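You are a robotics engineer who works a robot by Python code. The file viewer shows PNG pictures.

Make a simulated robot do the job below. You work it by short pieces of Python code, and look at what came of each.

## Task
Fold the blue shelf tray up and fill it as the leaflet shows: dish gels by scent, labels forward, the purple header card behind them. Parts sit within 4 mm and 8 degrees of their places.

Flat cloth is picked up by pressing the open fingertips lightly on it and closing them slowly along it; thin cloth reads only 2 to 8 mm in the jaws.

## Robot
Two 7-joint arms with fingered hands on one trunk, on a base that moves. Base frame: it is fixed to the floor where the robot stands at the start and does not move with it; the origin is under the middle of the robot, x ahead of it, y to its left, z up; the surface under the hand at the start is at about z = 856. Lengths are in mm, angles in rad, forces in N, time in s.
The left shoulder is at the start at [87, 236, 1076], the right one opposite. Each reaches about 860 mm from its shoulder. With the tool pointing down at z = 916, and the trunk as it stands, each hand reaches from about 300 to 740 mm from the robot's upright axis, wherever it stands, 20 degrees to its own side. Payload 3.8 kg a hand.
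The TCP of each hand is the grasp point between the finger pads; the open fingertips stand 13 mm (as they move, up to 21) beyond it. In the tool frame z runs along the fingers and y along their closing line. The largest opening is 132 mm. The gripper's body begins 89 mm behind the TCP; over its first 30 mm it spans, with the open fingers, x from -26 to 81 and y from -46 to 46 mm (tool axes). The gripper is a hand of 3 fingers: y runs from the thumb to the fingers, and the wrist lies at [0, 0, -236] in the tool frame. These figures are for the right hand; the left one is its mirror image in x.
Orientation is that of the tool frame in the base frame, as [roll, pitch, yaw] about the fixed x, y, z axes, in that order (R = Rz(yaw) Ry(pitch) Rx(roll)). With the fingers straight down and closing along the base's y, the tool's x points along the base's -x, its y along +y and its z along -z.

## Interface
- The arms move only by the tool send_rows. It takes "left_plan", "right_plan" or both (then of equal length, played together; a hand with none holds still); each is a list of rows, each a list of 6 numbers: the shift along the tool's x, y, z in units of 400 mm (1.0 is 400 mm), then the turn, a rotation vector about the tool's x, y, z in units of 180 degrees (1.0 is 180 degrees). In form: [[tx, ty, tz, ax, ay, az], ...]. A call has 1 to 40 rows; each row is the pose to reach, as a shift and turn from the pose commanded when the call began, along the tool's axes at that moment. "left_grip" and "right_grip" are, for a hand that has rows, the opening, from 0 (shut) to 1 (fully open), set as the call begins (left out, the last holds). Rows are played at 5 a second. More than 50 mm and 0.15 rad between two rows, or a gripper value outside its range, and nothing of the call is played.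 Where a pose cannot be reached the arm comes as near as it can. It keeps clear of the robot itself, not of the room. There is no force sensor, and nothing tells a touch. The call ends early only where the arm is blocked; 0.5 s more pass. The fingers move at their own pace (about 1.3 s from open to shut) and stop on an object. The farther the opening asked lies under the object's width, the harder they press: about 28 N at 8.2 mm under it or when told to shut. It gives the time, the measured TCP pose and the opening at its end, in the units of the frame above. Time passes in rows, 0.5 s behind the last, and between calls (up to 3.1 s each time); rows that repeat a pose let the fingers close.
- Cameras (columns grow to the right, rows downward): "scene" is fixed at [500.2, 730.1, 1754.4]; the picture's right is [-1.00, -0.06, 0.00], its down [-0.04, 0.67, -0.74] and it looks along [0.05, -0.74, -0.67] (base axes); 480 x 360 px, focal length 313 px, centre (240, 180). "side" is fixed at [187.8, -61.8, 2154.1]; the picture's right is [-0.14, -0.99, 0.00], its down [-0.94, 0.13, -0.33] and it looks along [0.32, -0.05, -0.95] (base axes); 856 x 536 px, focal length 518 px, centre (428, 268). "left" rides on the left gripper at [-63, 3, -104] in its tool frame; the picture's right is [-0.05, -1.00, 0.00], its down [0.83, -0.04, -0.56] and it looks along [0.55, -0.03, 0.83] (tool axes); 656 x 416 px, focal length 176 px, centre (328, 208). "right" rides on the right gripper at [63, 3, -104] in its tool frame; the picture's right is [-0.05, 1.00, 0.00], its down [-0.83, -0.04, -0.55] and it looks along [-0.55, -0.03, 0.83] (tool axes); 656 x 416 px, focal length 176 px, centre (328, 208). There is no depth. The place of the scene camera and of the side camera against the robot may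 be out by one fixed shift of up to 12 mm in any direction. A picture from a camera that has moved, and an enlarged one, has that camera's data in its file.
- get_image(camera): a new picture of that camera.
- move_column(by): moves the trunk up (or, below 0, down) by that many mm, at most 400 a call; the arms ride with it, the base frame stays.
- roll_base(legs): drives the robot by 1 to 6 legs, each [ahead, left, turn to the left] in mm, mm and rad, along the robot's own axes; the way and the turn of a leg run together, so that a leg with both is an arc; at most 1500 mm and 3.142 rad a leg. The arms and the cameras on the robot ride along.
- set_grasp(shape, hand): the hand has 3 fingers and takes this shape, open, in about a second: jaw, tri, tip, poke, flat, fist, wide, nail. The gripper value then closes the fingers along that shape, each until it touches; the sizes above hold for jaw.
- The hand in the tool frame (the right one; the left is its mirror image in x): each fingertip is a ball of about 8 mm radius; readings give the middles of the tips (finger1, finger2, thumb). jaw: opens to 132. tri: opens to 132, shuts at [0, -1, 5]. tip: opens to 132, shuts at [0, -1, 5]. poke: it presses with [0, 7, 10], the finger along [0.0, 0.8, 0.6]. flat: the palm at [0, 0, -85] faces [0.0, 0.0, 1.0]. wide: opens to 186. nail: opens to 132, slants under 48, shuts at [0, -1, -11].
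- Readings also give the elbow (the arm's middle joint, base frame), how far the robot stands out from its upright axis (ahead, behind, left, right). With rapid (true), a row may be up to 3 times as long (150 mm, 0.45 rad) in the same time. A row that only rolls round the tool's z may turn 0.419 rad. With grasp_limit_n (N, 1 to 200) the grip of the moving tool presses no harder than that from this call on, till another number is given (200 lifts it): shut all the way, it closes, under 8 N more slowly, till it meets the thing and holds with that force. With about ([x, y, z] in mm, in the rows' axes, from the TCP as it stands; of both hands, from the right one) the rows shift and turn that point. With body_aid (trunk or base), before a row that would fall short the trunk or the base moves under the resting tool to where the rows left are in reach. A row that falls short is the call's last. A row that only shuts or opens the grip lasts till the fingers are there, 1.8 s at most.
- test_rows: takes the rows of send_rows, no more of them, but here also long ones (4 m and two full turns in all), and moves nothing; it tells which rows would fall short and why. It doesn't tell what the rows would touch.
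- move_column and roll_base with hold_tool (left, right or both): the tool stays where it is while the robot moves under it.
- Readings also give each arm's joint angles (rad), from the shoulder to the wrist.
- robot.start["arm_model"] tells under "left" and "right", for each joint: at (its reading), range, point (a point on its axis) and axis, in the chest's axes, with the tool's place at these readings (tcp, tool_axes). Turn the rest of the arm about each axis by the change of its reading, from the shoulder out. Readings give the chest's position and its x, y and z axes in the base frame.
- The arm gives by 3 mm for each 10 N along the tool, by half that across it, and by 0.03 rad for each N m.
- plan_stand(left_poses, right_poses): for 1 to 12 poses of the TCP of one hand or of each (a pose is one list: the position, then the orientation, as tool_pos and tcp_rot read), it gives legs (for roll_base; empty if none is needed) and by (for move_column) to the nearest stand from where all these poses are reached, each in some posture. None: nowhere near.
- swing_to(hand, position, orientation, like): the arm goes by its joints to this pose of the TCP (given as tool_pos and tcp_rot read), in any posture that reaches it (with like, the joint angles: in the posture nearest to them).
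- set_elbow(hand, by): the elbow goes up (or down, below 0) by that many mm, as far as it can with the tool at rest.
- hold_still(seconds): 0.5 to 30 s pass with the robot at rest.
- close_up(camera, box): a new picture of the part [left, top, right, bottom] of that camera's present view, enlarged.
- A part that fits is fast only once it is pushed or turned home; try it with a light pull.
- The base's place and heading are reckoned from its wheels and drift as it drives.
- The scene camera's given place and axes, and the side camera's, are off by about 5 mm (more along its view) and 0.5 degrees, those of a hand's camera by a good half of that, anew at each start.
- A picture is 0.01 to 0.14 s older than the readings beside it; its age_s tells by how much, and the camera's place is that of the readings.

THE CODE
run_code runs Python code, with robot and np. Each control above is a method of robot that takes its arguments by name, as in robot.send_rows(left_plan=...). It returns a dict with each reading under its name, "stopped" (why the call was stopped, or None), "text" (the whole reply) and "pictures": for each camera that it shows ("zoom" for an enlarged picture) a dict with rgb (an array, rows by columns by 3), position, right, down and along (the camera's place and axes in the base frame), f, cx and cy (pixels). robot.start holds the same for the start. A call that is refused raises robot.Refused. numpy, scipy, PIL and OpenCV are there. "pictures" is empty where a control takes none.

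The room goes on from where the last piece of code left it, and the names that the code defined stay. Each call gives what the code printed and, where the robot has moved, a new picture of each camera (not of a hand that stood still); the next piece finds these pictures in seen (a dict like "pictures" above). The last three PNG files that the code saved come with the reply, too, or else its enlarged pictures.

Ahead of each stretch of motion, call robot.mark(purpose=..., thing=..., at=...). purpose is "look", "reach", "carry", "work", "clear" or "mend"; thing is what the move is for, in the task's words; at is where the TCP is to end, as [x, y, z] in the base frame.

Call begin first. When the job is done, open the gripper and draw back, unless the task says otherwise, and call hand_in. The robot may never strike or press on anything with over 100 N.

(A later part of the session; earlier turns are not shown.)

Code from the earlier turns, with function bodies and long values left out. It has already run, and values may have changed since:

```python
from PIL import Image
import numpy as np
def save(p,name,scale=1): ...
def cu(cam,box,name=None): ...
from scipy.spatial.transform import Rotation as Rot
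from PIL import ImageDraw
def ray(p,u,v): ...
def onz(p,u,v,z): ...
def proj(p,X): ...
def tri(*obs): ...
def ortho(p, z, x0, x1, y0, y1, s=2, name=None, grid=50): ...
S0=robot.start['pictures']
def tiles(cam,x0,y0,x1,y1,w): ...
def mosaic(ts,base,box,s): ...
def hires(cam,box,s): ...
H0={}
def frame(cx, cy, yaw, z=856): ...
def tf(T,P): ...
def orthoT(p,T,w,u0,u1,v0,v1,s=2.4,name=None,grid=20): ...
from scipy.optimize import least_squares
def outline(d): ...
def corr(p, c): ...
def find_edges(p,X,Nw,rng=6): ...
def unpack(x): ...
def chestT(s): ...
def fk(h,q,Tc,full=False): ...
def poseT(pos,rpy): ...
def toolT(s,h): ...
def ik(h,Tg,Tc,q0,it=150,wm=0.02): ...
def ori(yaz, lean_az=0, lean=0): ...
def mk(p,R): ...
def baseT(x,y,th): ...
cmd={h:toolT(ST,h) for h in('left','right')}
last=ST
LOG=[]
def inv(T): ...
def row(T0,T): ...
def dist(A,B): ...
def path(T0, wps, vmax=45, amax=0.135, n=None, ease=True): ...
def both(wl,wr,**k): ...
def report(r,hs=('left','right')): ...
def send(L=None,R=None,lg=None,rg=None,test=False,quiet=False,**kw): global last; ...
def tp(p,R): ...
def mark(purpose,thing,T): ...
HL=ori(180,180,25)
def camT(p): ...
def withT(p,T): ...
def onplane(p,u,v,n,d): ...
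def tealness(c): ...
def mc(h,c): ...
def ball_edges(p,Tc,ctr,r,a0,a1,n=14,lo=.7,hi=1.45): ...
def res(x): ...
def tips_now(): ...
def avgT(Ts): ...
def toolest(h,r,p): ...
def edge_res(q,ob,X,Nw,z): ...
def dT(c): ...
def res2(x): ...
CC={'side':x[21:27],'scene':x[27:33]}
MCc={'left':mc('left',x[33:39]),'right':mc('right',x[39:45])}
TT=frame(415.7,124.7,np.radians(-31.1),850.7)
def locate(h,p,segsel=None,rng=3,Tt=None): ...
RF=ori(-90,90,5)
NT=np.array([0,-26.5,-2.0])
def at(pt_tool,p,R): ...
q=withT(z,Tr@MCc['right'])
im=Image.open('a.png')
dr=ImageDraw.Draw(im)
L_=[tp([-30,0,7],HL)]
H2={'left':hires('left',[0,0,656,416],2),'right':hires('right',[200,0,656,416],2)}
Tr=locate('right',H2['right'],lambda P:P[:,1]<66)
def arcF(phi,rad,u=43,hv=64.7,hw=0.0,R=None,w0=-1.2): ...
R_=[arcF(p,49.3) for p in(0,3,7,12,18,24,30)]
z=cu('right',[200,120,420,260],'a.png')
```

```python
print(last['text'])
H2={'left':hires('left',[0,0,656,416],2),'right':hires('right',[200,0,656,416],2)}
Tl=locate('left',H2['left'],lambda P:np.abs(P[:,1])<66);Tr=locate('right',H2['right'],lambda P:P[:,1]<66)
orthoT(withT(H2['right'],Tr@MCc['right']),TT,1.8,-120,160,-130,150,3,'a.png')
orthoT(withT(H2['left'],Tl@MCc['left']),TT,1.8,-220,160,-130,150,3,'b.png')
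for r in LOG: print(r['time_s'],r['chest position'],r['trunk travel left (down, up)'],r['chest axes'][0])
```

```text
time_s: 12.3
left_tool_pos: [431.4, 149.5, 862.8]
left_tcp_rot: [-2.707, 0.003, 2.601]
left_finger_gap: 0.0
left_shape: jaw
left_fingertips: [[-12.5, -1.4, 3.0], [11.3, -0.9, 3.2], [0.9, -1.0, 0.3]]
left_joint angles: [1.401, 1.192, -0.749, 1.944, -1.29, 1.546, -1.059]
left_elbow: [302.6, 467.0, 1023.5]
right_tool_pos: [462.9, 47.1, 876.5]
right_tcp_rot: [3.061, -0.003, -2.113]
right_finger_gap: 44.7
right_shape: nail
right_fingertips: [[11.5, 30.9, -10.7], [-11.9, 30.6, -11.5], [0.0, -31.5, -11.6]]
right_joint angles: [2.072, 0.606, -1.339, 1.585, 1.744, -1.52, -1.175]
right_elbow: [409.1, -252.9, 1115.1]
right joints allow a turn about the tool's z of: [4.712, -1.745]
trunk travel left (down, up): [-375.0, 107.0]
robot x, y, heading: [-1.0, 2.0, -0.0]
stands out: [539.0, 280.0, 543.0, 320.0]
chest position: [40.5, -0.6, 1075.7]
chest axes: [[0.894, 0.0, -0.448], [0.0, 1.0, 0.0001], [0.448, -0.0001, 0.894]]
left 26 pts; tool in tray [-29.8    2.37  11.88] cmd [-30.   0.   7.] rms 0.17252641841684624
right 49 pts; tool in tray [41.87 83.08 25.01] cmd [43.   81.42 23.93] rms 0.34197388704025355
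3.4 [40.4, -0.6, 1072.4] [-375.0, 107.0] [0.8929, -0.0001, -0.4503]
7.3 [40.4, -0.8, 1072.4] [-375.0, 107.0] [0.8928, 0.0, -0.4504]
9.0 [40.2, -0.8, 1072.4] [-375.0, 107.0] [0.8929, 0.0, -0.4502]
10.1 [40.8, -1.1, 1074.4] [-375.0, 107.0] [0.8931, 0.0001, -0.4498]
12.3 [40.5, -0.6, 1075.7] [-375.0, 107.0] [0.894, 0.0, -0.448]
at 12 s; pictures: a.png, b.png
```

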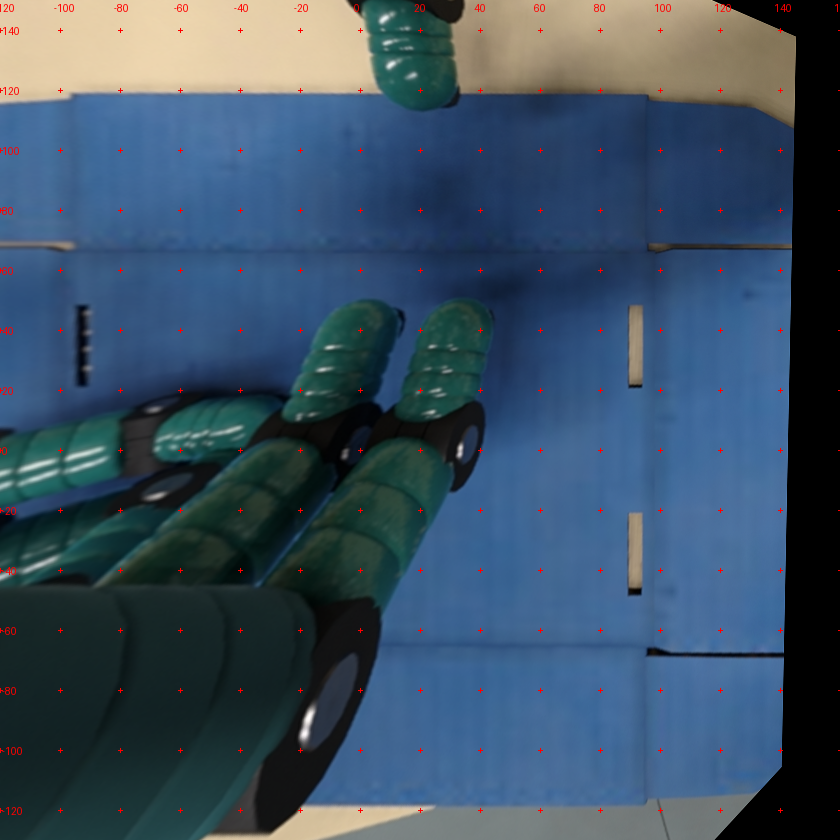

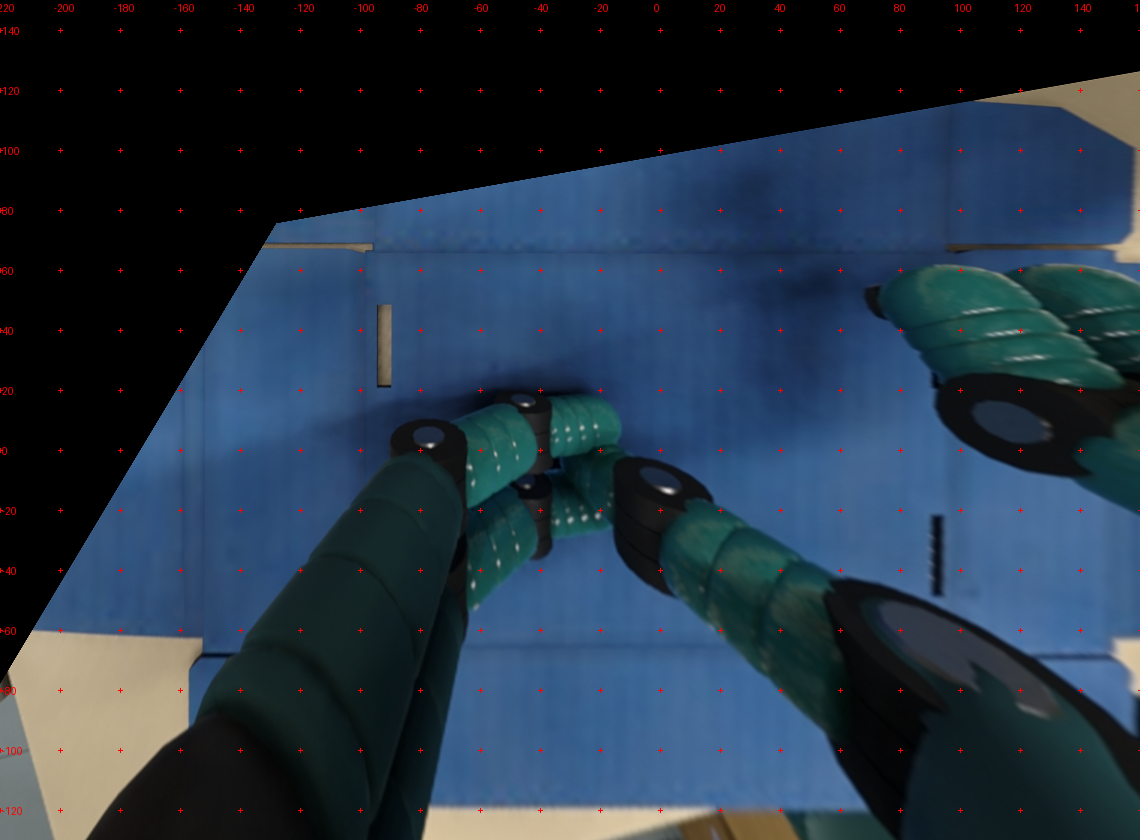

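```python
z=cu('left',[0,0,656,416],'a.png')
uv=proj(withT(z,Tl@MCc['left']),tf(Tr,[-12,28,-5]));print(uv)
zn=cu('left',[int(uv[0]-45),int(uv[1]-28),int(uv[0]+45),int(uv[1]+29)],'b.png')
im=np.asarray(zn['rgb']).astype(float);Image.fromarray((255*(im/255)**0.5).astype(np.uint8)).save('b.png')
uv=proj(corr(S0['scene'],CC['scene']),tf(Tr,[0,-30,-8]));print(uv)
z=cu('scene',[int(uv[0]-20),int(uv[1]-15),int(uv[0]+20),int(uv[1]+15)],'c.png')
```

```text
[455.47 111.61]
[253.76 228.88]
at 12 s; pictures: a.png, b.png, c.png
```

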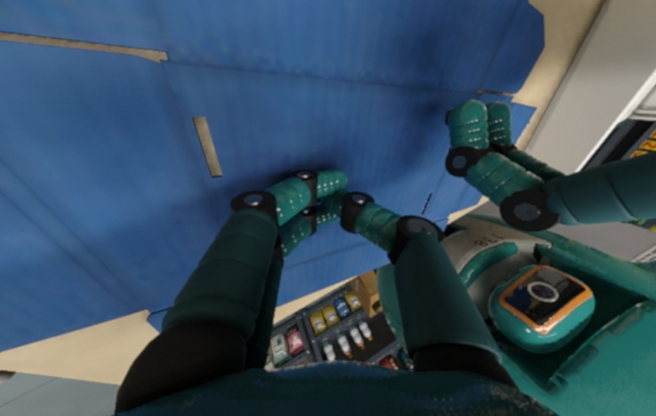

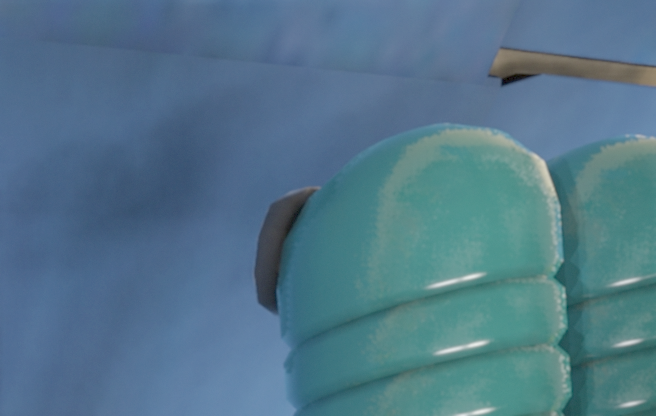

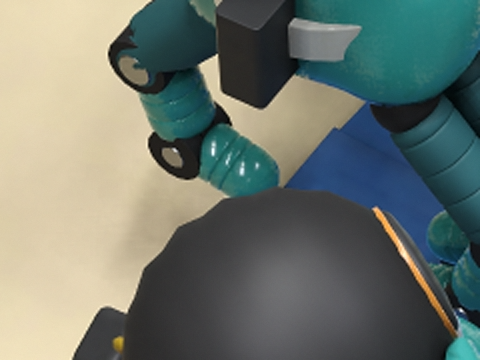

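```python
# table edge from start pictures
qs=corr(H0['side'],CC['side'])
orthoT(qs,TT,0,-220,240,-200,-40,2.6,'a.png')
zs3=cu('side',[225,280,445,440])
orthoT(corr(zs3,CC['side']),TT,0,-300,280,-220,300,1.8,'b.png',grid=50)
```

```text
at 12 s; pictures: a.png, b.png
```

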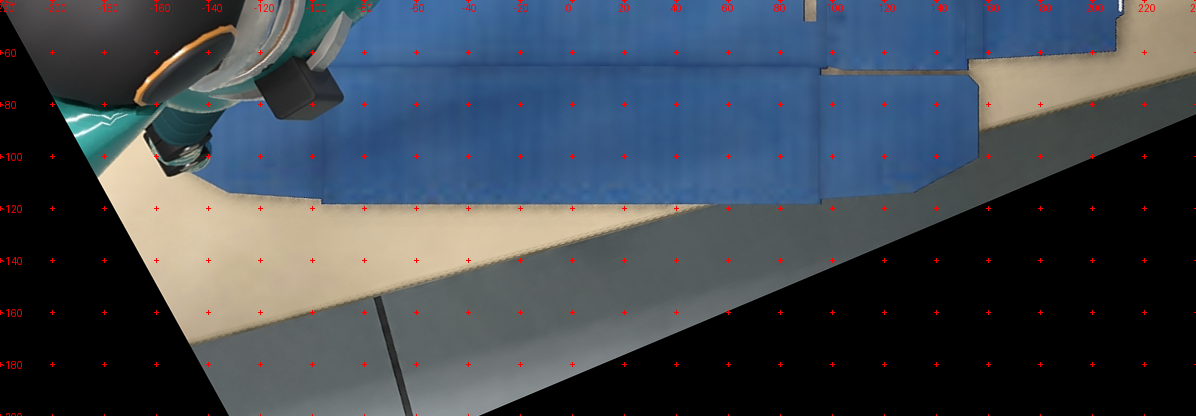

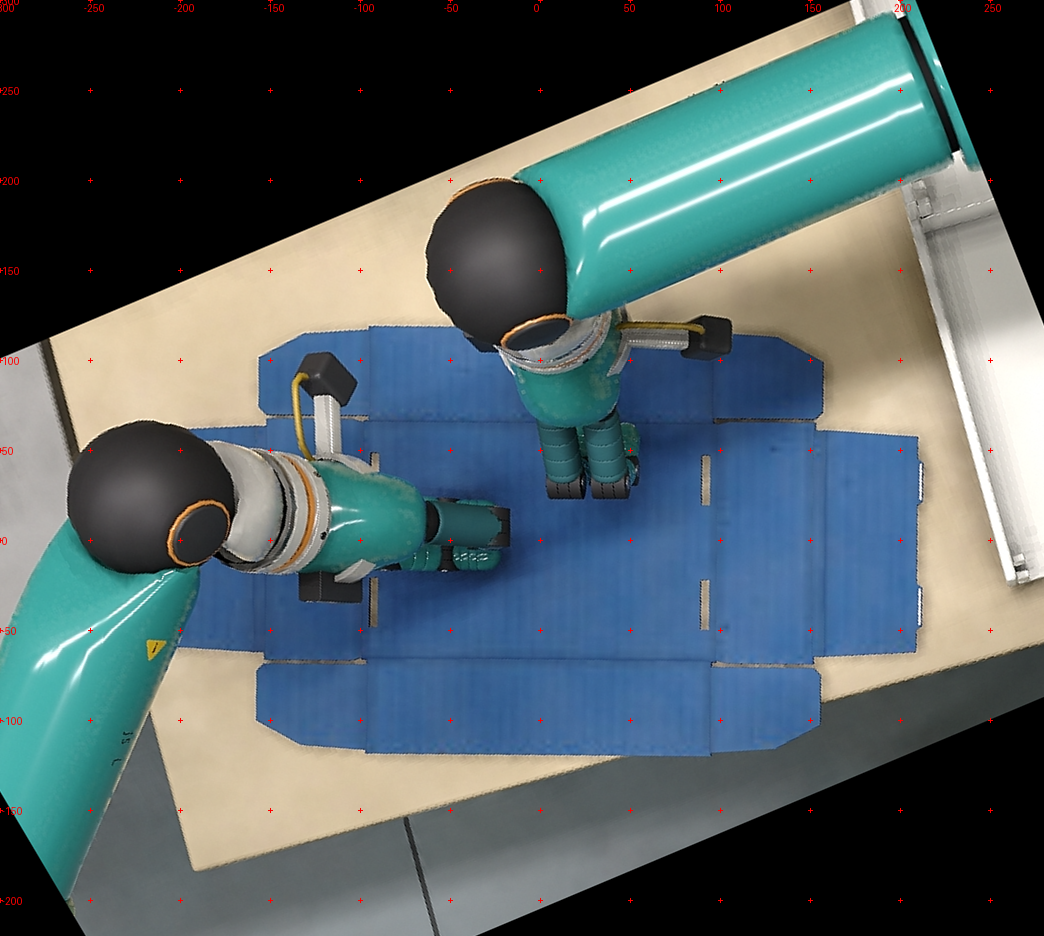

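```python
TT=TT@mk([0,-1.2,0],np.eye(3))
F2=np.array([-11.9,30.7,-11.2]);F1=np.array([11.7,30.8,-11]);TH=np.array([0,-32,-11.8])
def RN(l,s=0): return Rot.from_rotvec([0,np.radians(s),0]).as_matrix()@ori(-90,-90,l)
def nearball(phi,s,off=9.3):
    a=np.radians(phi);return [86,-65.7-s*np.cos(a)-off*np.sin(a),1.8+s*np.sin(a)-off*np.cos(a)]
w1=[at(F2,[75,-50,32],RN(7,3)),at(F2,[86,-126,14],RN(19,7)),at(F2,[86,-129,-6],RN(20,7))]
A=path(cmd['right'],w1,vmax=35,amax=.11)
A+=[at(F2,[86,-123,-7],RN(20,7)),at(F2,[86,-118.5,-5],RN(20,7))]
B=[at(F2,nearball(p,s),RN(l,sl)) for p,s,l,sl in((10,51,20,7),(18,48,19,7),(27,45,17,7),(38,44,14,6),(50,43,11,5))]
for T in A+B: print(tf(inv(TT)@T,F2),tf(inv(TT)@T,TH))
send(None,A+B,test=True)
Tc=chestT(last);q=last['right_joint angles']
for T in (A+B)[::2]:
    q,e,a,m=ik('right',T,Tc,q,wm=0.005);print(q,round(e,1),round(m,2),fk('right',q,Tc,True)[1][5])
```

```text
[40.72 35.56 36.83] [52.64 98.2  34.11]
[55.52  3.24 35.06] [67.55 65.9  36.26]
[ 67.86 -29.31  33.21] [80.04 33.13 38.32]
[ 78.48 -62.99  30.75] [91.07 -1.15 40.29]
[  84.47 -104.2    23.99] [ 97.95 -43.61  38.83]
[  86.02 -126.94   11.61] [100.42 -67.93  31.2 ]
[  86. -129.   -6.] [100.49 -70.29  14.39]
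[  86. -123.   -7.] [100.49 -64.29  13.39]
[  86.  -118.5   -5. ] [100.49 -59.79  15.39]
[  86.   -117.54    1.5 ] [100.49 -58.83  21.89]
[  86.   -114.22    7.79] [100.37 -55.14  27.16]
[  86.   -110.02   13.94] [100.12 -50.23  31.26]
[  86.   -106.1    21.56] [ 99.48 -45.41  35.98]
[  86.   -100.46   28.76] [ 98.95 -39.03  40.23]
every row is in reach
right fingertips at the last pose, as now bent (base frame): [[272.0, 83.0, 878.0], [284.0, 104.0, 880.0], [330.0, 61.0, 892.0]]
[ 2.17  0.63 -1.46  1.69  1.79 -1.41 -1.1 ] 0.0 0.6 [ 452.95   38.41 1110.69]
[ 2.25  0.58 -1.49  1.96  1.68 -1.39 -0.75] 0.0 0.56 [ 354.21   57.59 1110.09]
[ 2.38  0.36 -1.51  2.1   1.58 -1.44 -0.35] 0.0 0.41 [ 242.52   91.83 1098.3 ]
[ 2.41  0.2  -1.57  2.09  1.51 -1.46 -0.18] 0.0 0.42 [ 198.44  109.98 1063.64]
[ 2.4   0.23 -1.58  2.1   1.5  -1.46 -0.2 ] 0.0 0.41 [ 207.43  104.55 1064.64]
[ 2.41  0.27 -1.55  2.11  1.52 -1.46 -0.23] 0.0 0.4 [ 214.36  100.25 1078.23]
[ 2.37  0.36 -1.51  2.11  1.57 -1.43 -0.33] 0.0 0.4 [ 239.92   88.95 1095.65]
at 12 s; pictures: scene, side
```

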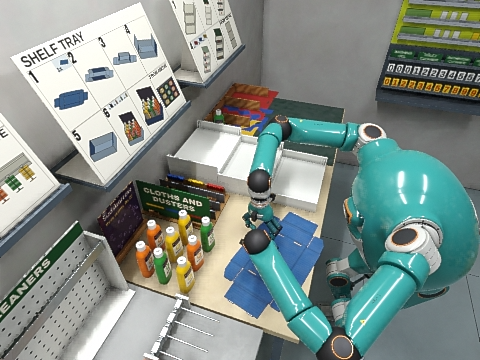

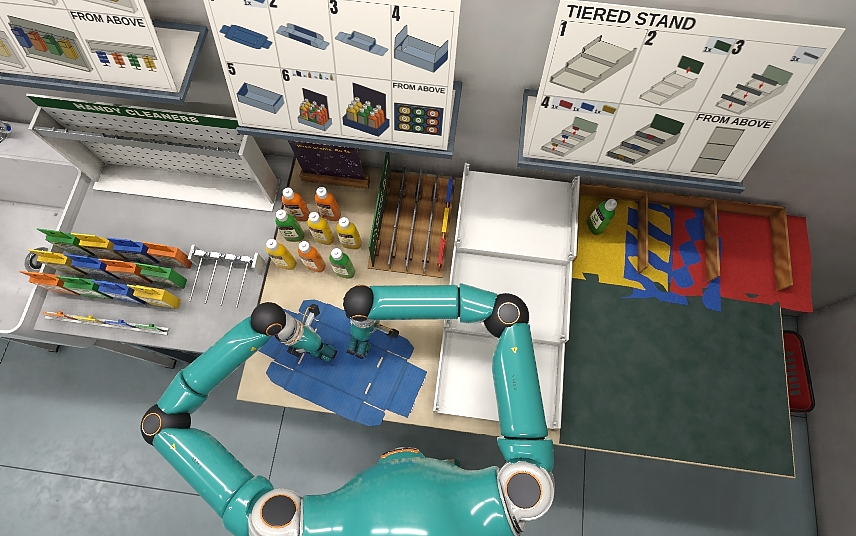

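```python
mark('work','blue shelf tray: near wall',B[-1])
r=send(None,A+B)
z=cu('side',[280,320,440,430],'a.png')
```

```text
right tray pos [ 98.1 -67.9  24.4] meas-cmd [0.7 0.3 1.8] rot err [ 0.1 -0.   0.4] gap 49.6 tips [[11.6, 32.3, -9.8], [-11.9, 30.6, -11.5], [0.0, -31.5, -11.6]] q [ 2.26  0.4  -1.4   2.11  1.56 -1.54 -0.41]
t 15.6 stopped None chest [41.3, -0.0, 1073.6]
at 16 s; pictures: scene, right, side, a.png
```

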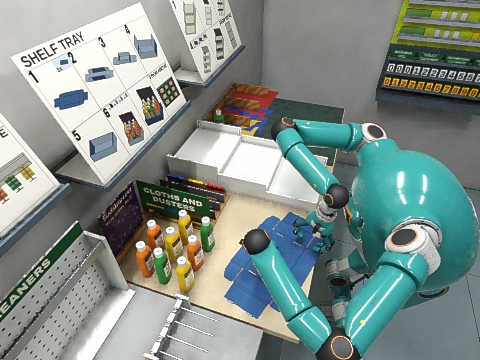

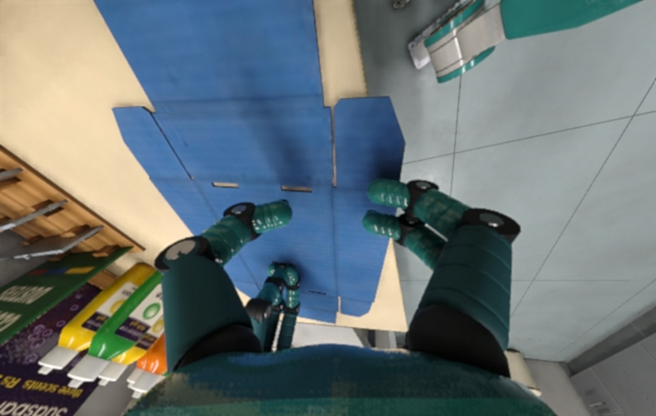

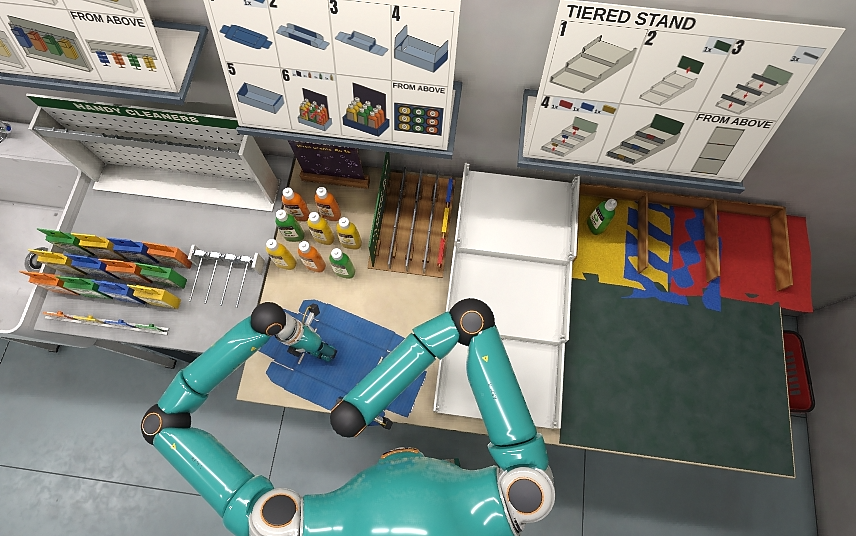

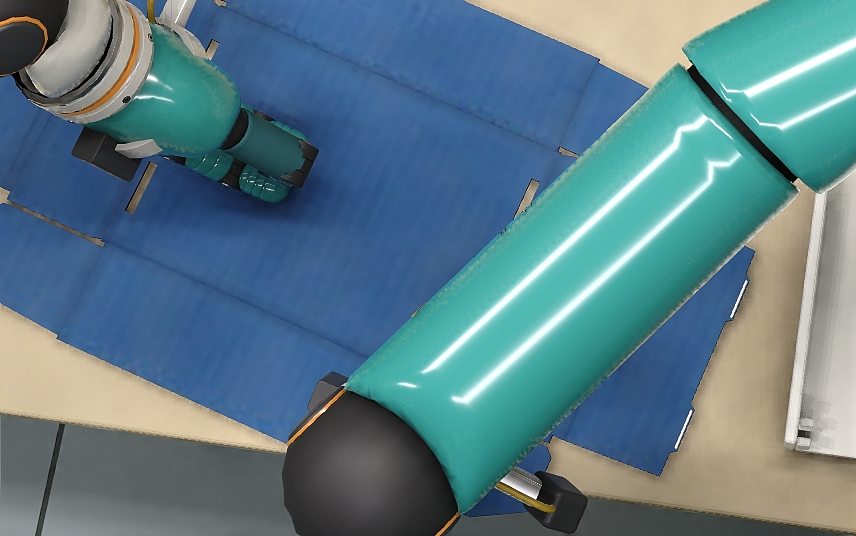

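```python
H2={'left':hires('left',[0,0,656,416],2),'right':hires('right',[80,0,530,416],2)}
Tl=locate('left',H2['left'],lambda P:np.abs(P[:,1])<66);Tr=locate('right',H2['right'],lambda P:P[:,1]>-66)
orthoT(withT(H2['right'],Tr@MCc['right']),TT,1.8,-160,220,-140,130,3,'a.png')
orthoT(withT(H2['left'],Tl@MCc['left']),TT,1.8,-220,180,-150,130,3,'b.png')
z=cu('right',[290,70,490,260],'c.png')
print(last['left_tool_pos'],tf(inv(TT),last['left_tool_pos']))
```

```text
left 38 pts; tool in tray [-29.98   3.09  11.8 ] cmd [-30.    1.2   7. ] rms 0.18475798833108947
right 68 pts; tool in tray [ 97.47 -66.61  23.69] cmd [ 97.41 -68.19  22.61] rms 0.2092137946564286
[432.1, 149.5, 862.8] [-29.71   2.43  12.1 ]
at 16 s; pictures: a.png, b.png, c.png
```

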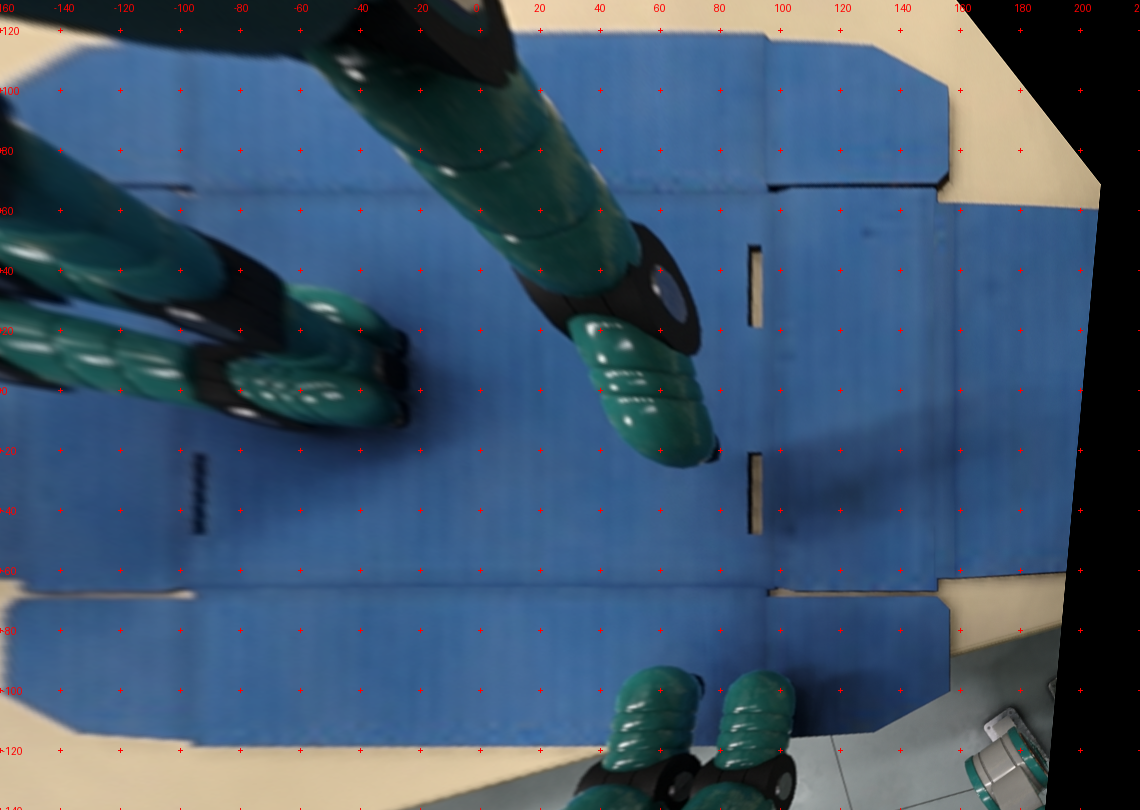

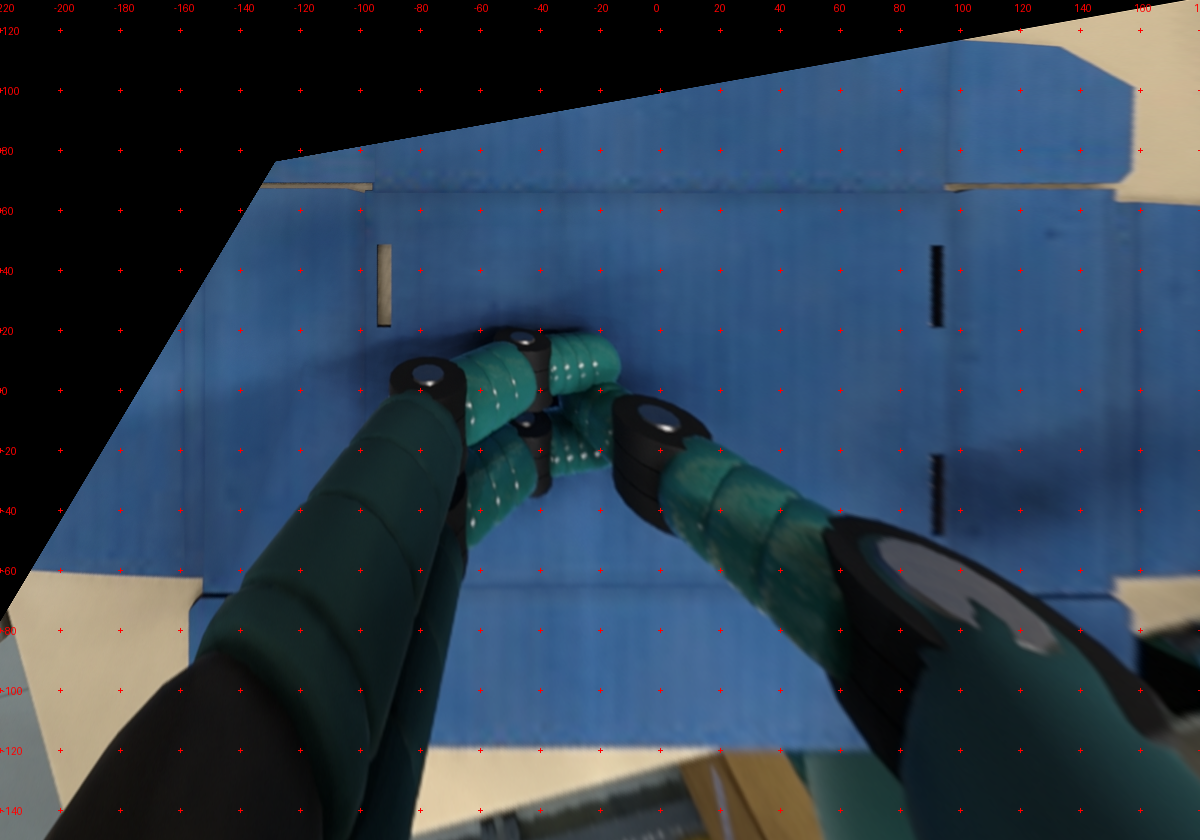

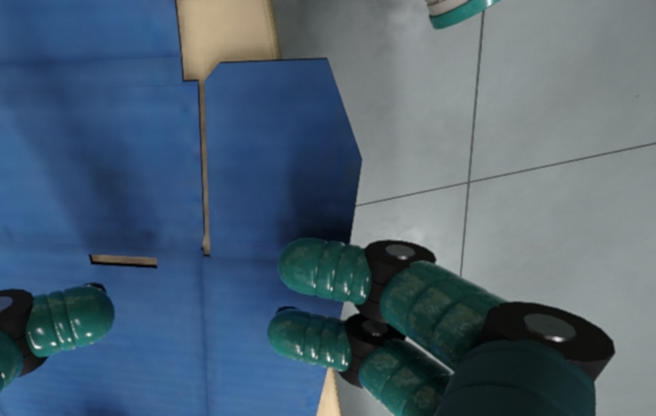

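```python
cmd['right'][:3,3]+=TT[:3,:3]@[0.2,1.1,1.2]
cmd['left'][:3,3]+=TT[:3,:3]@[0,1.3,0]
A=[at(F2,[86,-115,27],RN(16,6)),at(F2,[86,-130,20],RN(20,7)),at(F2,[86,-132,8],RN(20,7)),at(F2,[86,-131,-4],RN(20,7)),at(F2,[86,-128,-7.5],RN(20,7))]
mark('mend','blue shelf tray: near wall',A[-1])
r=send(None,A)
H2={'right':hires('right',[80,0,530,416],2)}
Tr=locate('right',H2['right'],lambda P:P[:,1]>-66)
print(tf(inv(TT)@Tr,r['right_fingertips']))
z=cu('right',[300,130,460,260],'c.png')
```

```text
right tray pos [ 97.1 -97.8  -9. ] meas-cmd [-0.7 -2.5 -0. ] rot err [0.4 0.  0.1] gap 44.2 tips [[12.4, 31.2, -11.1], [-11.9, 30.6, -11.5], [0.0, -31.5, -11.6]] q [ 2.32  0.2  -1.51  2.09  1.46 -1.57 -0.18]
t 16.9 stopped None chest [39.8, -0.2, 1075.0]
right 25 pts; tool in tray [ 97.15 -96.13  -9.66] cmd [ 97.81 -95.32  -8.97] rms 0.23552424427674126
[[ 109.76 -129.11  -11.55]
 [  85.7  -128.94   -8.07]
 [  99.48  -70.58   11.99]]
at 17 s; pictures: scene, right, side, c.png
```

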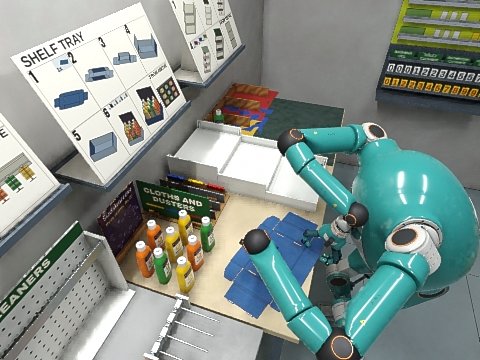

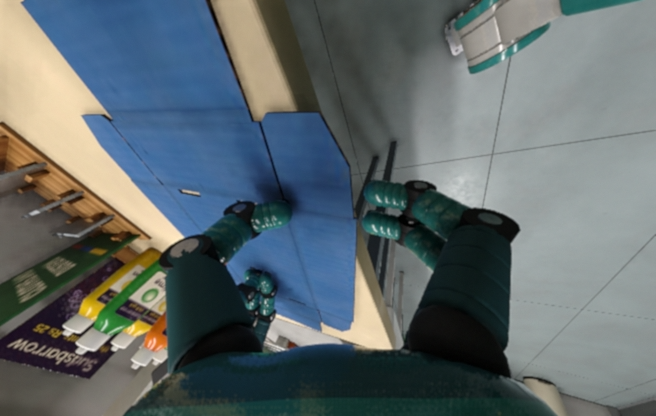

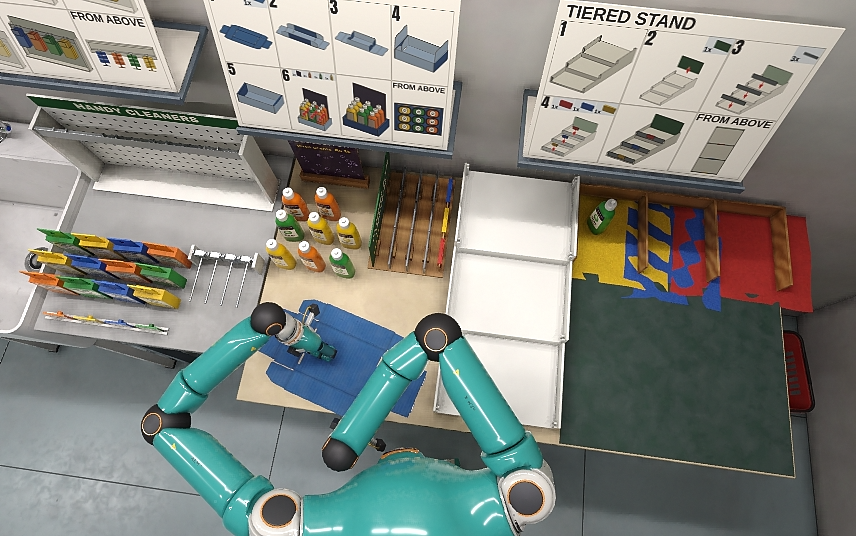

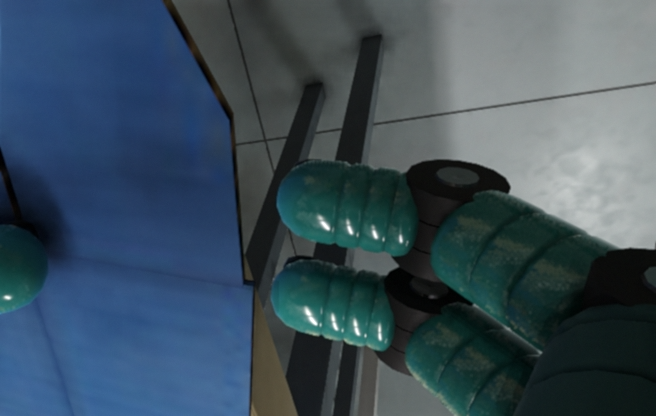

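```python
cmd['right'][:3,3]+=TT[:3,:3]@[-0.6,-1.1,-0.4]
A=[at(F2,p,RN(20,6)) for p in([88,-122,-8],[90,-117,-8],[90,-116,-7.5],[90,-116,-3],[90,-115.8,2],[90,-114.5,6])]
mark('work','blue shelf tray: near wall',A[-1])
r=send(None,A)
H2={'right':hires('right',[80,0,530,416],2),'left':hires('left',[0,0,656,416],2)}
Tr=locate('right',H2['right'],lambda P:P[:,1]>-66);Tl=locate('left',H2['left'],lambda P:np.abs(P[:,1])<66)
print(tf(inv(TT)@Tr,r['right_fingertips']))
z=cu('right',[300,130,460,260],'c.png')
z=cu('scene',[215,215,335,325],'b.png')
```

```text
right tray pos [101.9 -80.2   3.7] meas-cmd [ 0.   1.6 -1. ] rot err [ 0.4 -0.   0.4] gap 48.6 tips [[12.4, 31.2, -11.1], [-11.5, 34.1, -9.6], [0.7, -32.2, -11.2]] q [ 2.33  0.26 -1.49  2.11  1.49 -1.59 -0.24]
t 18.5 stopped None chest [39.9, -0.2, 1074.9]
right 52 pts; tool in tray [102.51 -80.06   4.13] cmd [101.83 -81.82   4.73] rms 0.26873475047372664
left 38 pts; tool in tray [-29.98   3.08  11.8 ] cmd [-30.    2.5   7. ] rms 0.17988798698255334
[[ 115.3  -112.99    2.64]
 [  91.31 -115.55    2.6 ]
 [ 104.94  -53.62   25.52]]
at 18 s; pictures: scene, right, side, c.png, b.png
```

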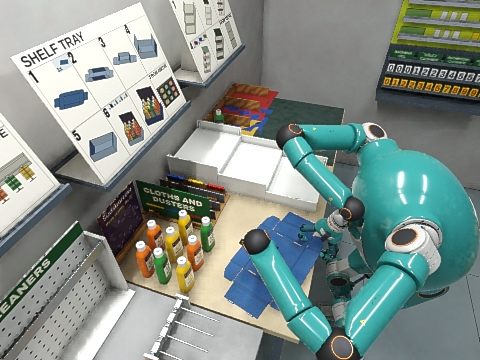

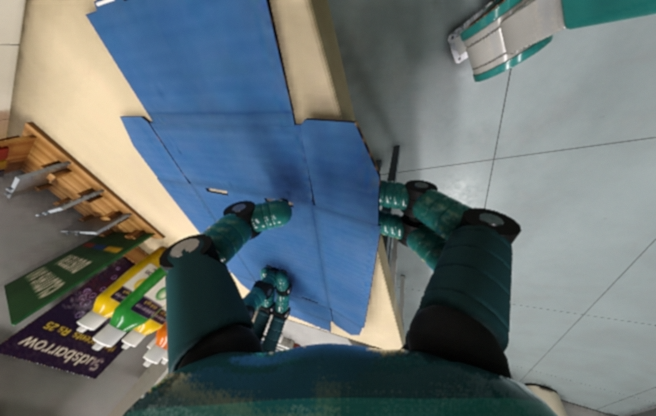

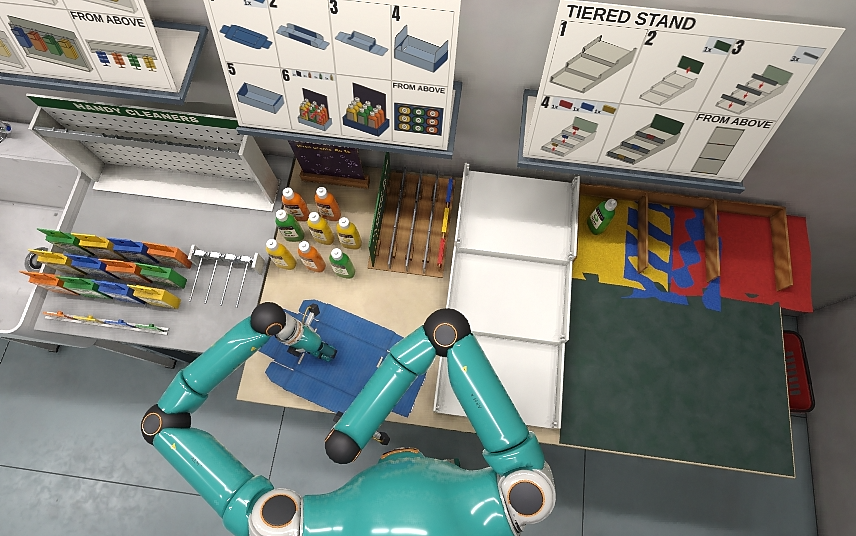

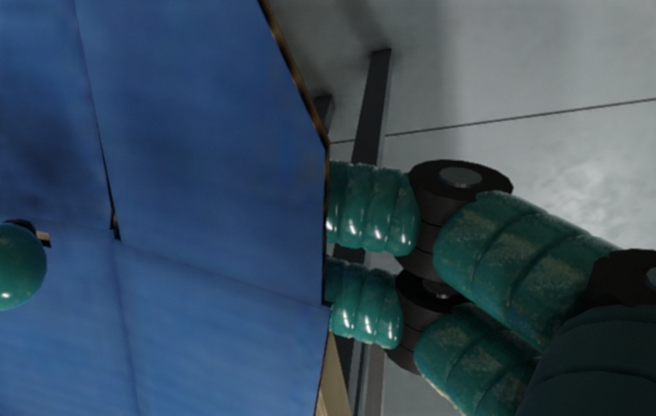

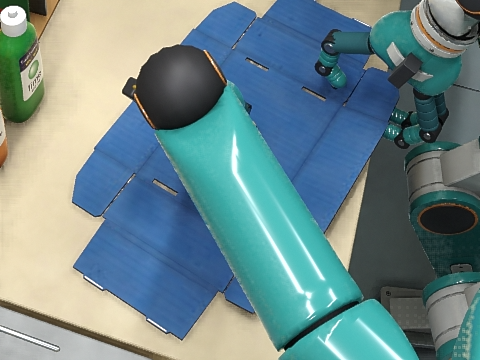

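```python
def nb(phi,s,u,off=7):
    a=np.radians(phi);return [u,-65.7-s*np.cos(a)-off*np.sin(a),1.8+s*np.sin(a)-off*np.cos(a)]
B=[at(F2,nb(p,s,u),RN(l,sl)) for p,s,u,l,sl in((19,47,89,20,6),(26,44.5,87,19,6),(36,43,82,17,5),(48,42,76,14,4),(62,42,70,10,3),(77,42,65,6,1.5),(92,42,63,3,0),(106,42,62,0,0),(116,42,62,0,0),(120,42,62,0,0))]
mark('work','blue shelf tray: near wall',B[-1])
r=send(None,B)
H2={'right':hires('right',[80,0,600,416],2),'left':hires('left',[0,0,656,416],2)}
Tr=locate('right',H2['right'],lambda P:P[:,1]>-30);Tl=locate('left',H2['left'],lambda P:np.abs(P[:,1])<66)
print(tf(inv(TT)@Tr,r['right_fingertips']))
save(H2['right'],'c.png')
z=cu('scene',[215,215,335,325],'b.png')
```

```text
right tray pos [ 74.4 -21.7  31.5] meas-cmd [ 0.5 -1.6  1. ] rot err [0.1 0.2 0.5] gap 47.1 tips [[12.4, 31.2, -11.1], [-12.5, 29.8, -11.6], [0.3, -33.3, -10.8]] q [ 2.15  0.52 -1.34  1.9   1.71 -1.51 -0.77]
t 21.0 stopped None chest [39.9, -0.3, 1074.9]
right 1 pts; tool in tray [ 74.33 -21.18  31.74] cmd [ 73.9  -20.06  30.47] rms 0.01767411221706533
left 2 pts; tool in tray [-29.49   4.52  12.23] cmd [-30.    2.5   7. ] rms 0.19956727172600383
[[ 87.07 -52.27  42.75]
 [ 62.15 -51.13  43.28]
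 [ 74.3   12.1   42.62]]
at 21 s; pictures: scene, right, side, c.png, b.png
```

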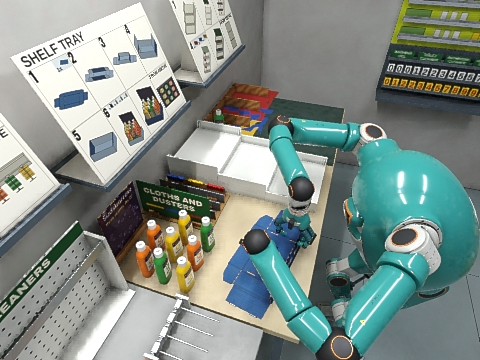

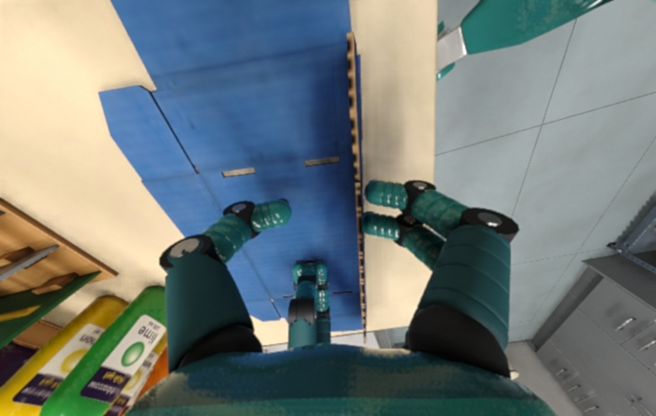

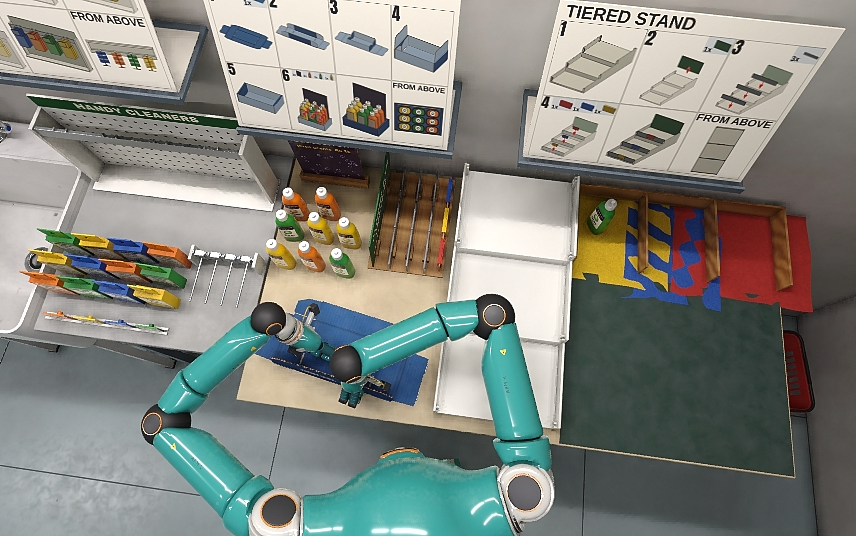

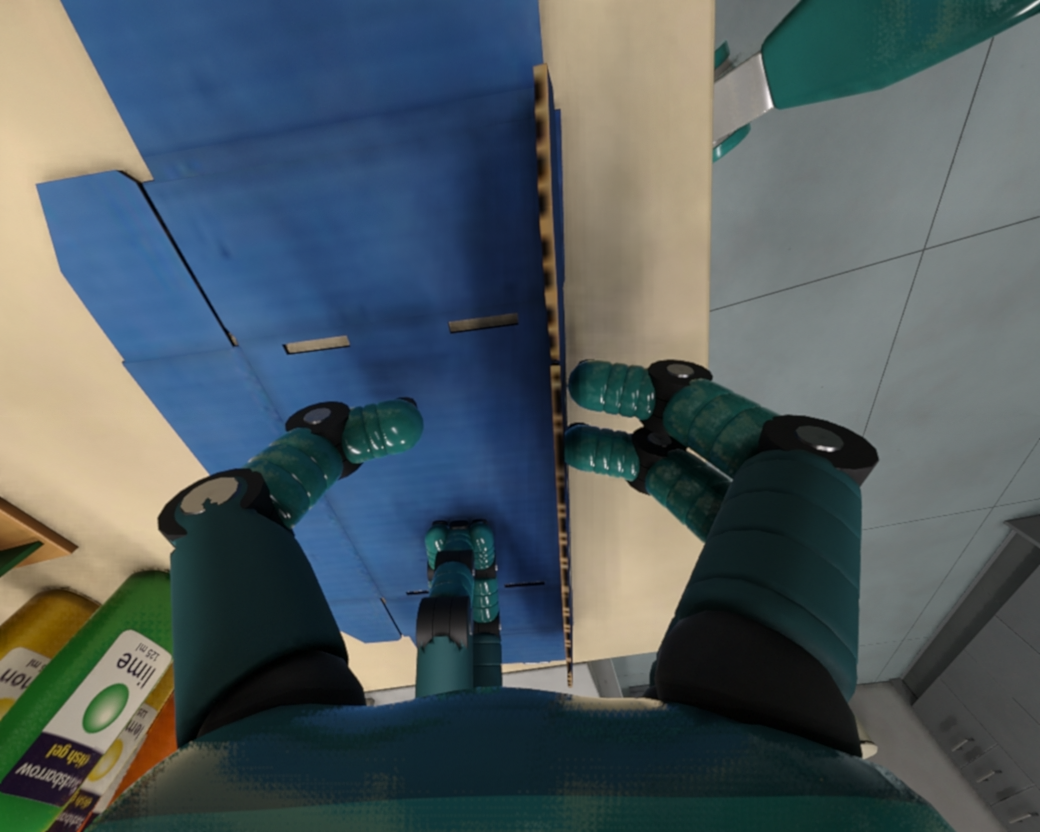

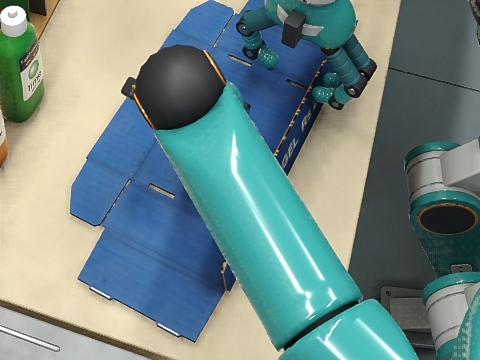

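```python
TH_=1.8
def Rx(a): return Rot.from_rotvec([np.radians(a),0,0]).as_matrix()
def Ry(a): return Rot.from_rotvec([0,np.radians(a),0]).as_matrix()
def Rz(a): return Rot.from_rotvec([0,0,np.radians(a)]).as_matrix()
def about(p,R): p=np.array(p,float);return mk(p-R@p,R)
HV,HE,HU,HT1,HT2=65.8,95.3,97.5,151.5,158.5
def panels(S):
    # S: dict of angles in deg. returns name->(T, polygon of top face in flat coords)
    hz=TH_/2;out={};g=lambda k:S.get(k,0.)
    out['base']=(np.eye(4),[(-HU,-HV),(HU,-HV),(HU,HV),(-HU,HV)])
    for su,a in((1,'R'),(-1,'L')):
        for sv,b in((1,'F'),(-1,'N')):
            out['slot'+a+b]=(np.eye(4),[(su*89.4,sv*20.8),(su*94.3,sv*20.8),(su*94.3,sv*48.3),(su*89.4,sv*48.3)])
    for sv,b in((1,'F'),(-1,'N')):
        Tw=about([0,sv*HV,hz],Rx(sv*g(b)))
        out[b]=(Tw,[(-95.5,sv*HV),(95.5,sv*HV),(95.5,sv*118.4),(-95.5,sv*118.4)])
        for su,a in((1,'R'),(-1,'L')):
            Te=Tw@about([su*HE,0,hz],Ry(-su*g('e'+a+b)))
            out['e'+a+b]=(Te,[(su*x,sv*y) for x,y in((HE,68.3),(152,68.3),(156.4,72.6),(156.4,100.6),(131.5,114.1),(HE,116.5))])
    for su,a in((1,'R'),(-1,'L')):
        T1=about([su*HU,0,hz],Ry(-su*g(a+'1')));T2=T1@about([su*HT1,0,hz],Ry(-su*g(a+'2')));T3=T2@about([su*HT2,0,hz],Ry(-su*g(a+'3')))
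        out[a+'1']=(T1,[(su*HU,-67),(su*HT1,-67),(su*HT1,67),(su*HU,67)])
        out[a+'2']=(T2,[(su*HT1,-63),(su*HT2,-62.6),(su*HT2,62.6),(su*HT1,63)])
        out[a+'3']=(T3,[(su*x,y) for x,y in((HT2,-62.6),(209.2,-59.8),(209.2,-47),(212.3,-45.5),(212.3,-23.5),(209.2,-22),(209.2,22),(212.3,23.5),(212.3,45.5),(209.2,47),(209.2,59.8),(HT2,62.6))])
    return out
def trayT(S): return frame(S['x'],S['y'],np.radians(S['yaw']),S.get('z',850.7))@mk([0,0,0],Rx(S.get('rx',0))@Ry(S.get('ry',0)))
def pt(S,pan,u,v,w=TH_): return tf(trayT(S)@panels(S)[pan][0],[u,v,w])
def view(cam,p):
    if cam in CC: return corr(p,CC[cam])
    return withT(p,toolest(cam,last,p)@MCc[cam])
def overlay(q,S,name,scale=1,gamma=1,extra=None):
    im=np.asarray(q['rgb']).astype(float);im=Image.fromarray((255*(im/255)**gamma).astype(np.uint8))
    if scale!=1: im=im.resize((int(im.width*scale),int(im.height*scale)),Image.LANCZOS)
    dr=ImageDraw.Draw(im);T=trayT(S)
    for k,(Tp,poly) in panels(S).items():
        X=tf(T@Tp,[(a,b,TH_) for a,b in poly+poly[:1]])
        for a,b in zip(X[:-1],X[1:]):
            Y=a+np.linspace(0,1,12)[:,None]*(b-a);ok=(Y-q['position'])@q['along']>10
            uv=proj(q,Y[ok])*scale
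            if len(uv)>1: dr.line([tuple(x) for x in uv],fill=(255,60,60),width=1)
    if extra is not None:
        for a in proj(q,extra).reshape(-1,2)*scale: dr.ellipse([a[0]-2,a[1]-2,a[0]+2,a[1]+2],fill='yellow')
    im.save(name)
def fitpts(S,keys,obs,prior=None):
    def f(x):
        S2=dict(S);S2.update(zip(keys,x));pn=panels(S2);T=trayT(S2);r=[]
        for q,pan,P,uv in obs:
            X=tf(T@pn[pan][0],list(P)+[TH_]*(3-len(P)));o,dd=ray(q,*uv);e=(X-o)-dd*((X-o)@dd);r+=list(e)
        return np.r_[r,[(S2[k]-S.get(k,0))/(prior or {}).get(k,100) for k in keys]]
    s=least_squares(f,[S.get(k,0.) for k in keys],loss='soft_l1')
    S2=dict(S);S2.update({k:round(float(a),2) for k,a in zip(keys,s.x)})
    print(S2,'res',np.linalg.norm(s.fun[:3*len(obs)].reshape(-1,3),axis=1).round(1));return S2
qr=view('right',H2['right']);ql=view('left',H2['left'])
S=dict(x=416,y=124,yaw=-23,N=100)
S=fitpts(S,['x','y','yaw','N'],[(qr,'base',(94.3,48.3),(283,344)),(qr,'base',(94.3,20.8),(347,336)),(qr,'base',(94.3,-20.8),(448,321)),(qr,'base',(94.3,-48.3),(517,313)),
 (qr,'eRF',(156.4,100.6),(37,184)),(qr,'F',(95.5,118.4),(122,362)),(qr,'eRN',(131.5,-114.1),(533,68)),(qr,'N',(95.5,-118.4),(551,364))])
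overlay(qr,S,'a.png');overlay(ql,S,'b.png',gamma=.8)
zs=cu('side',[250,285,440,430]);overlay(view('side',zs),S,'c.png')
```

```text
{'x': 423.22, 'y': 121.49, 'yaw': -25.7, 'N': 100.31} res [ 0.5  0.6  0.2  0.7  0.   0.5 21.3  0.8]
at 21 s; pictures: a.png, b.png, c.png
```

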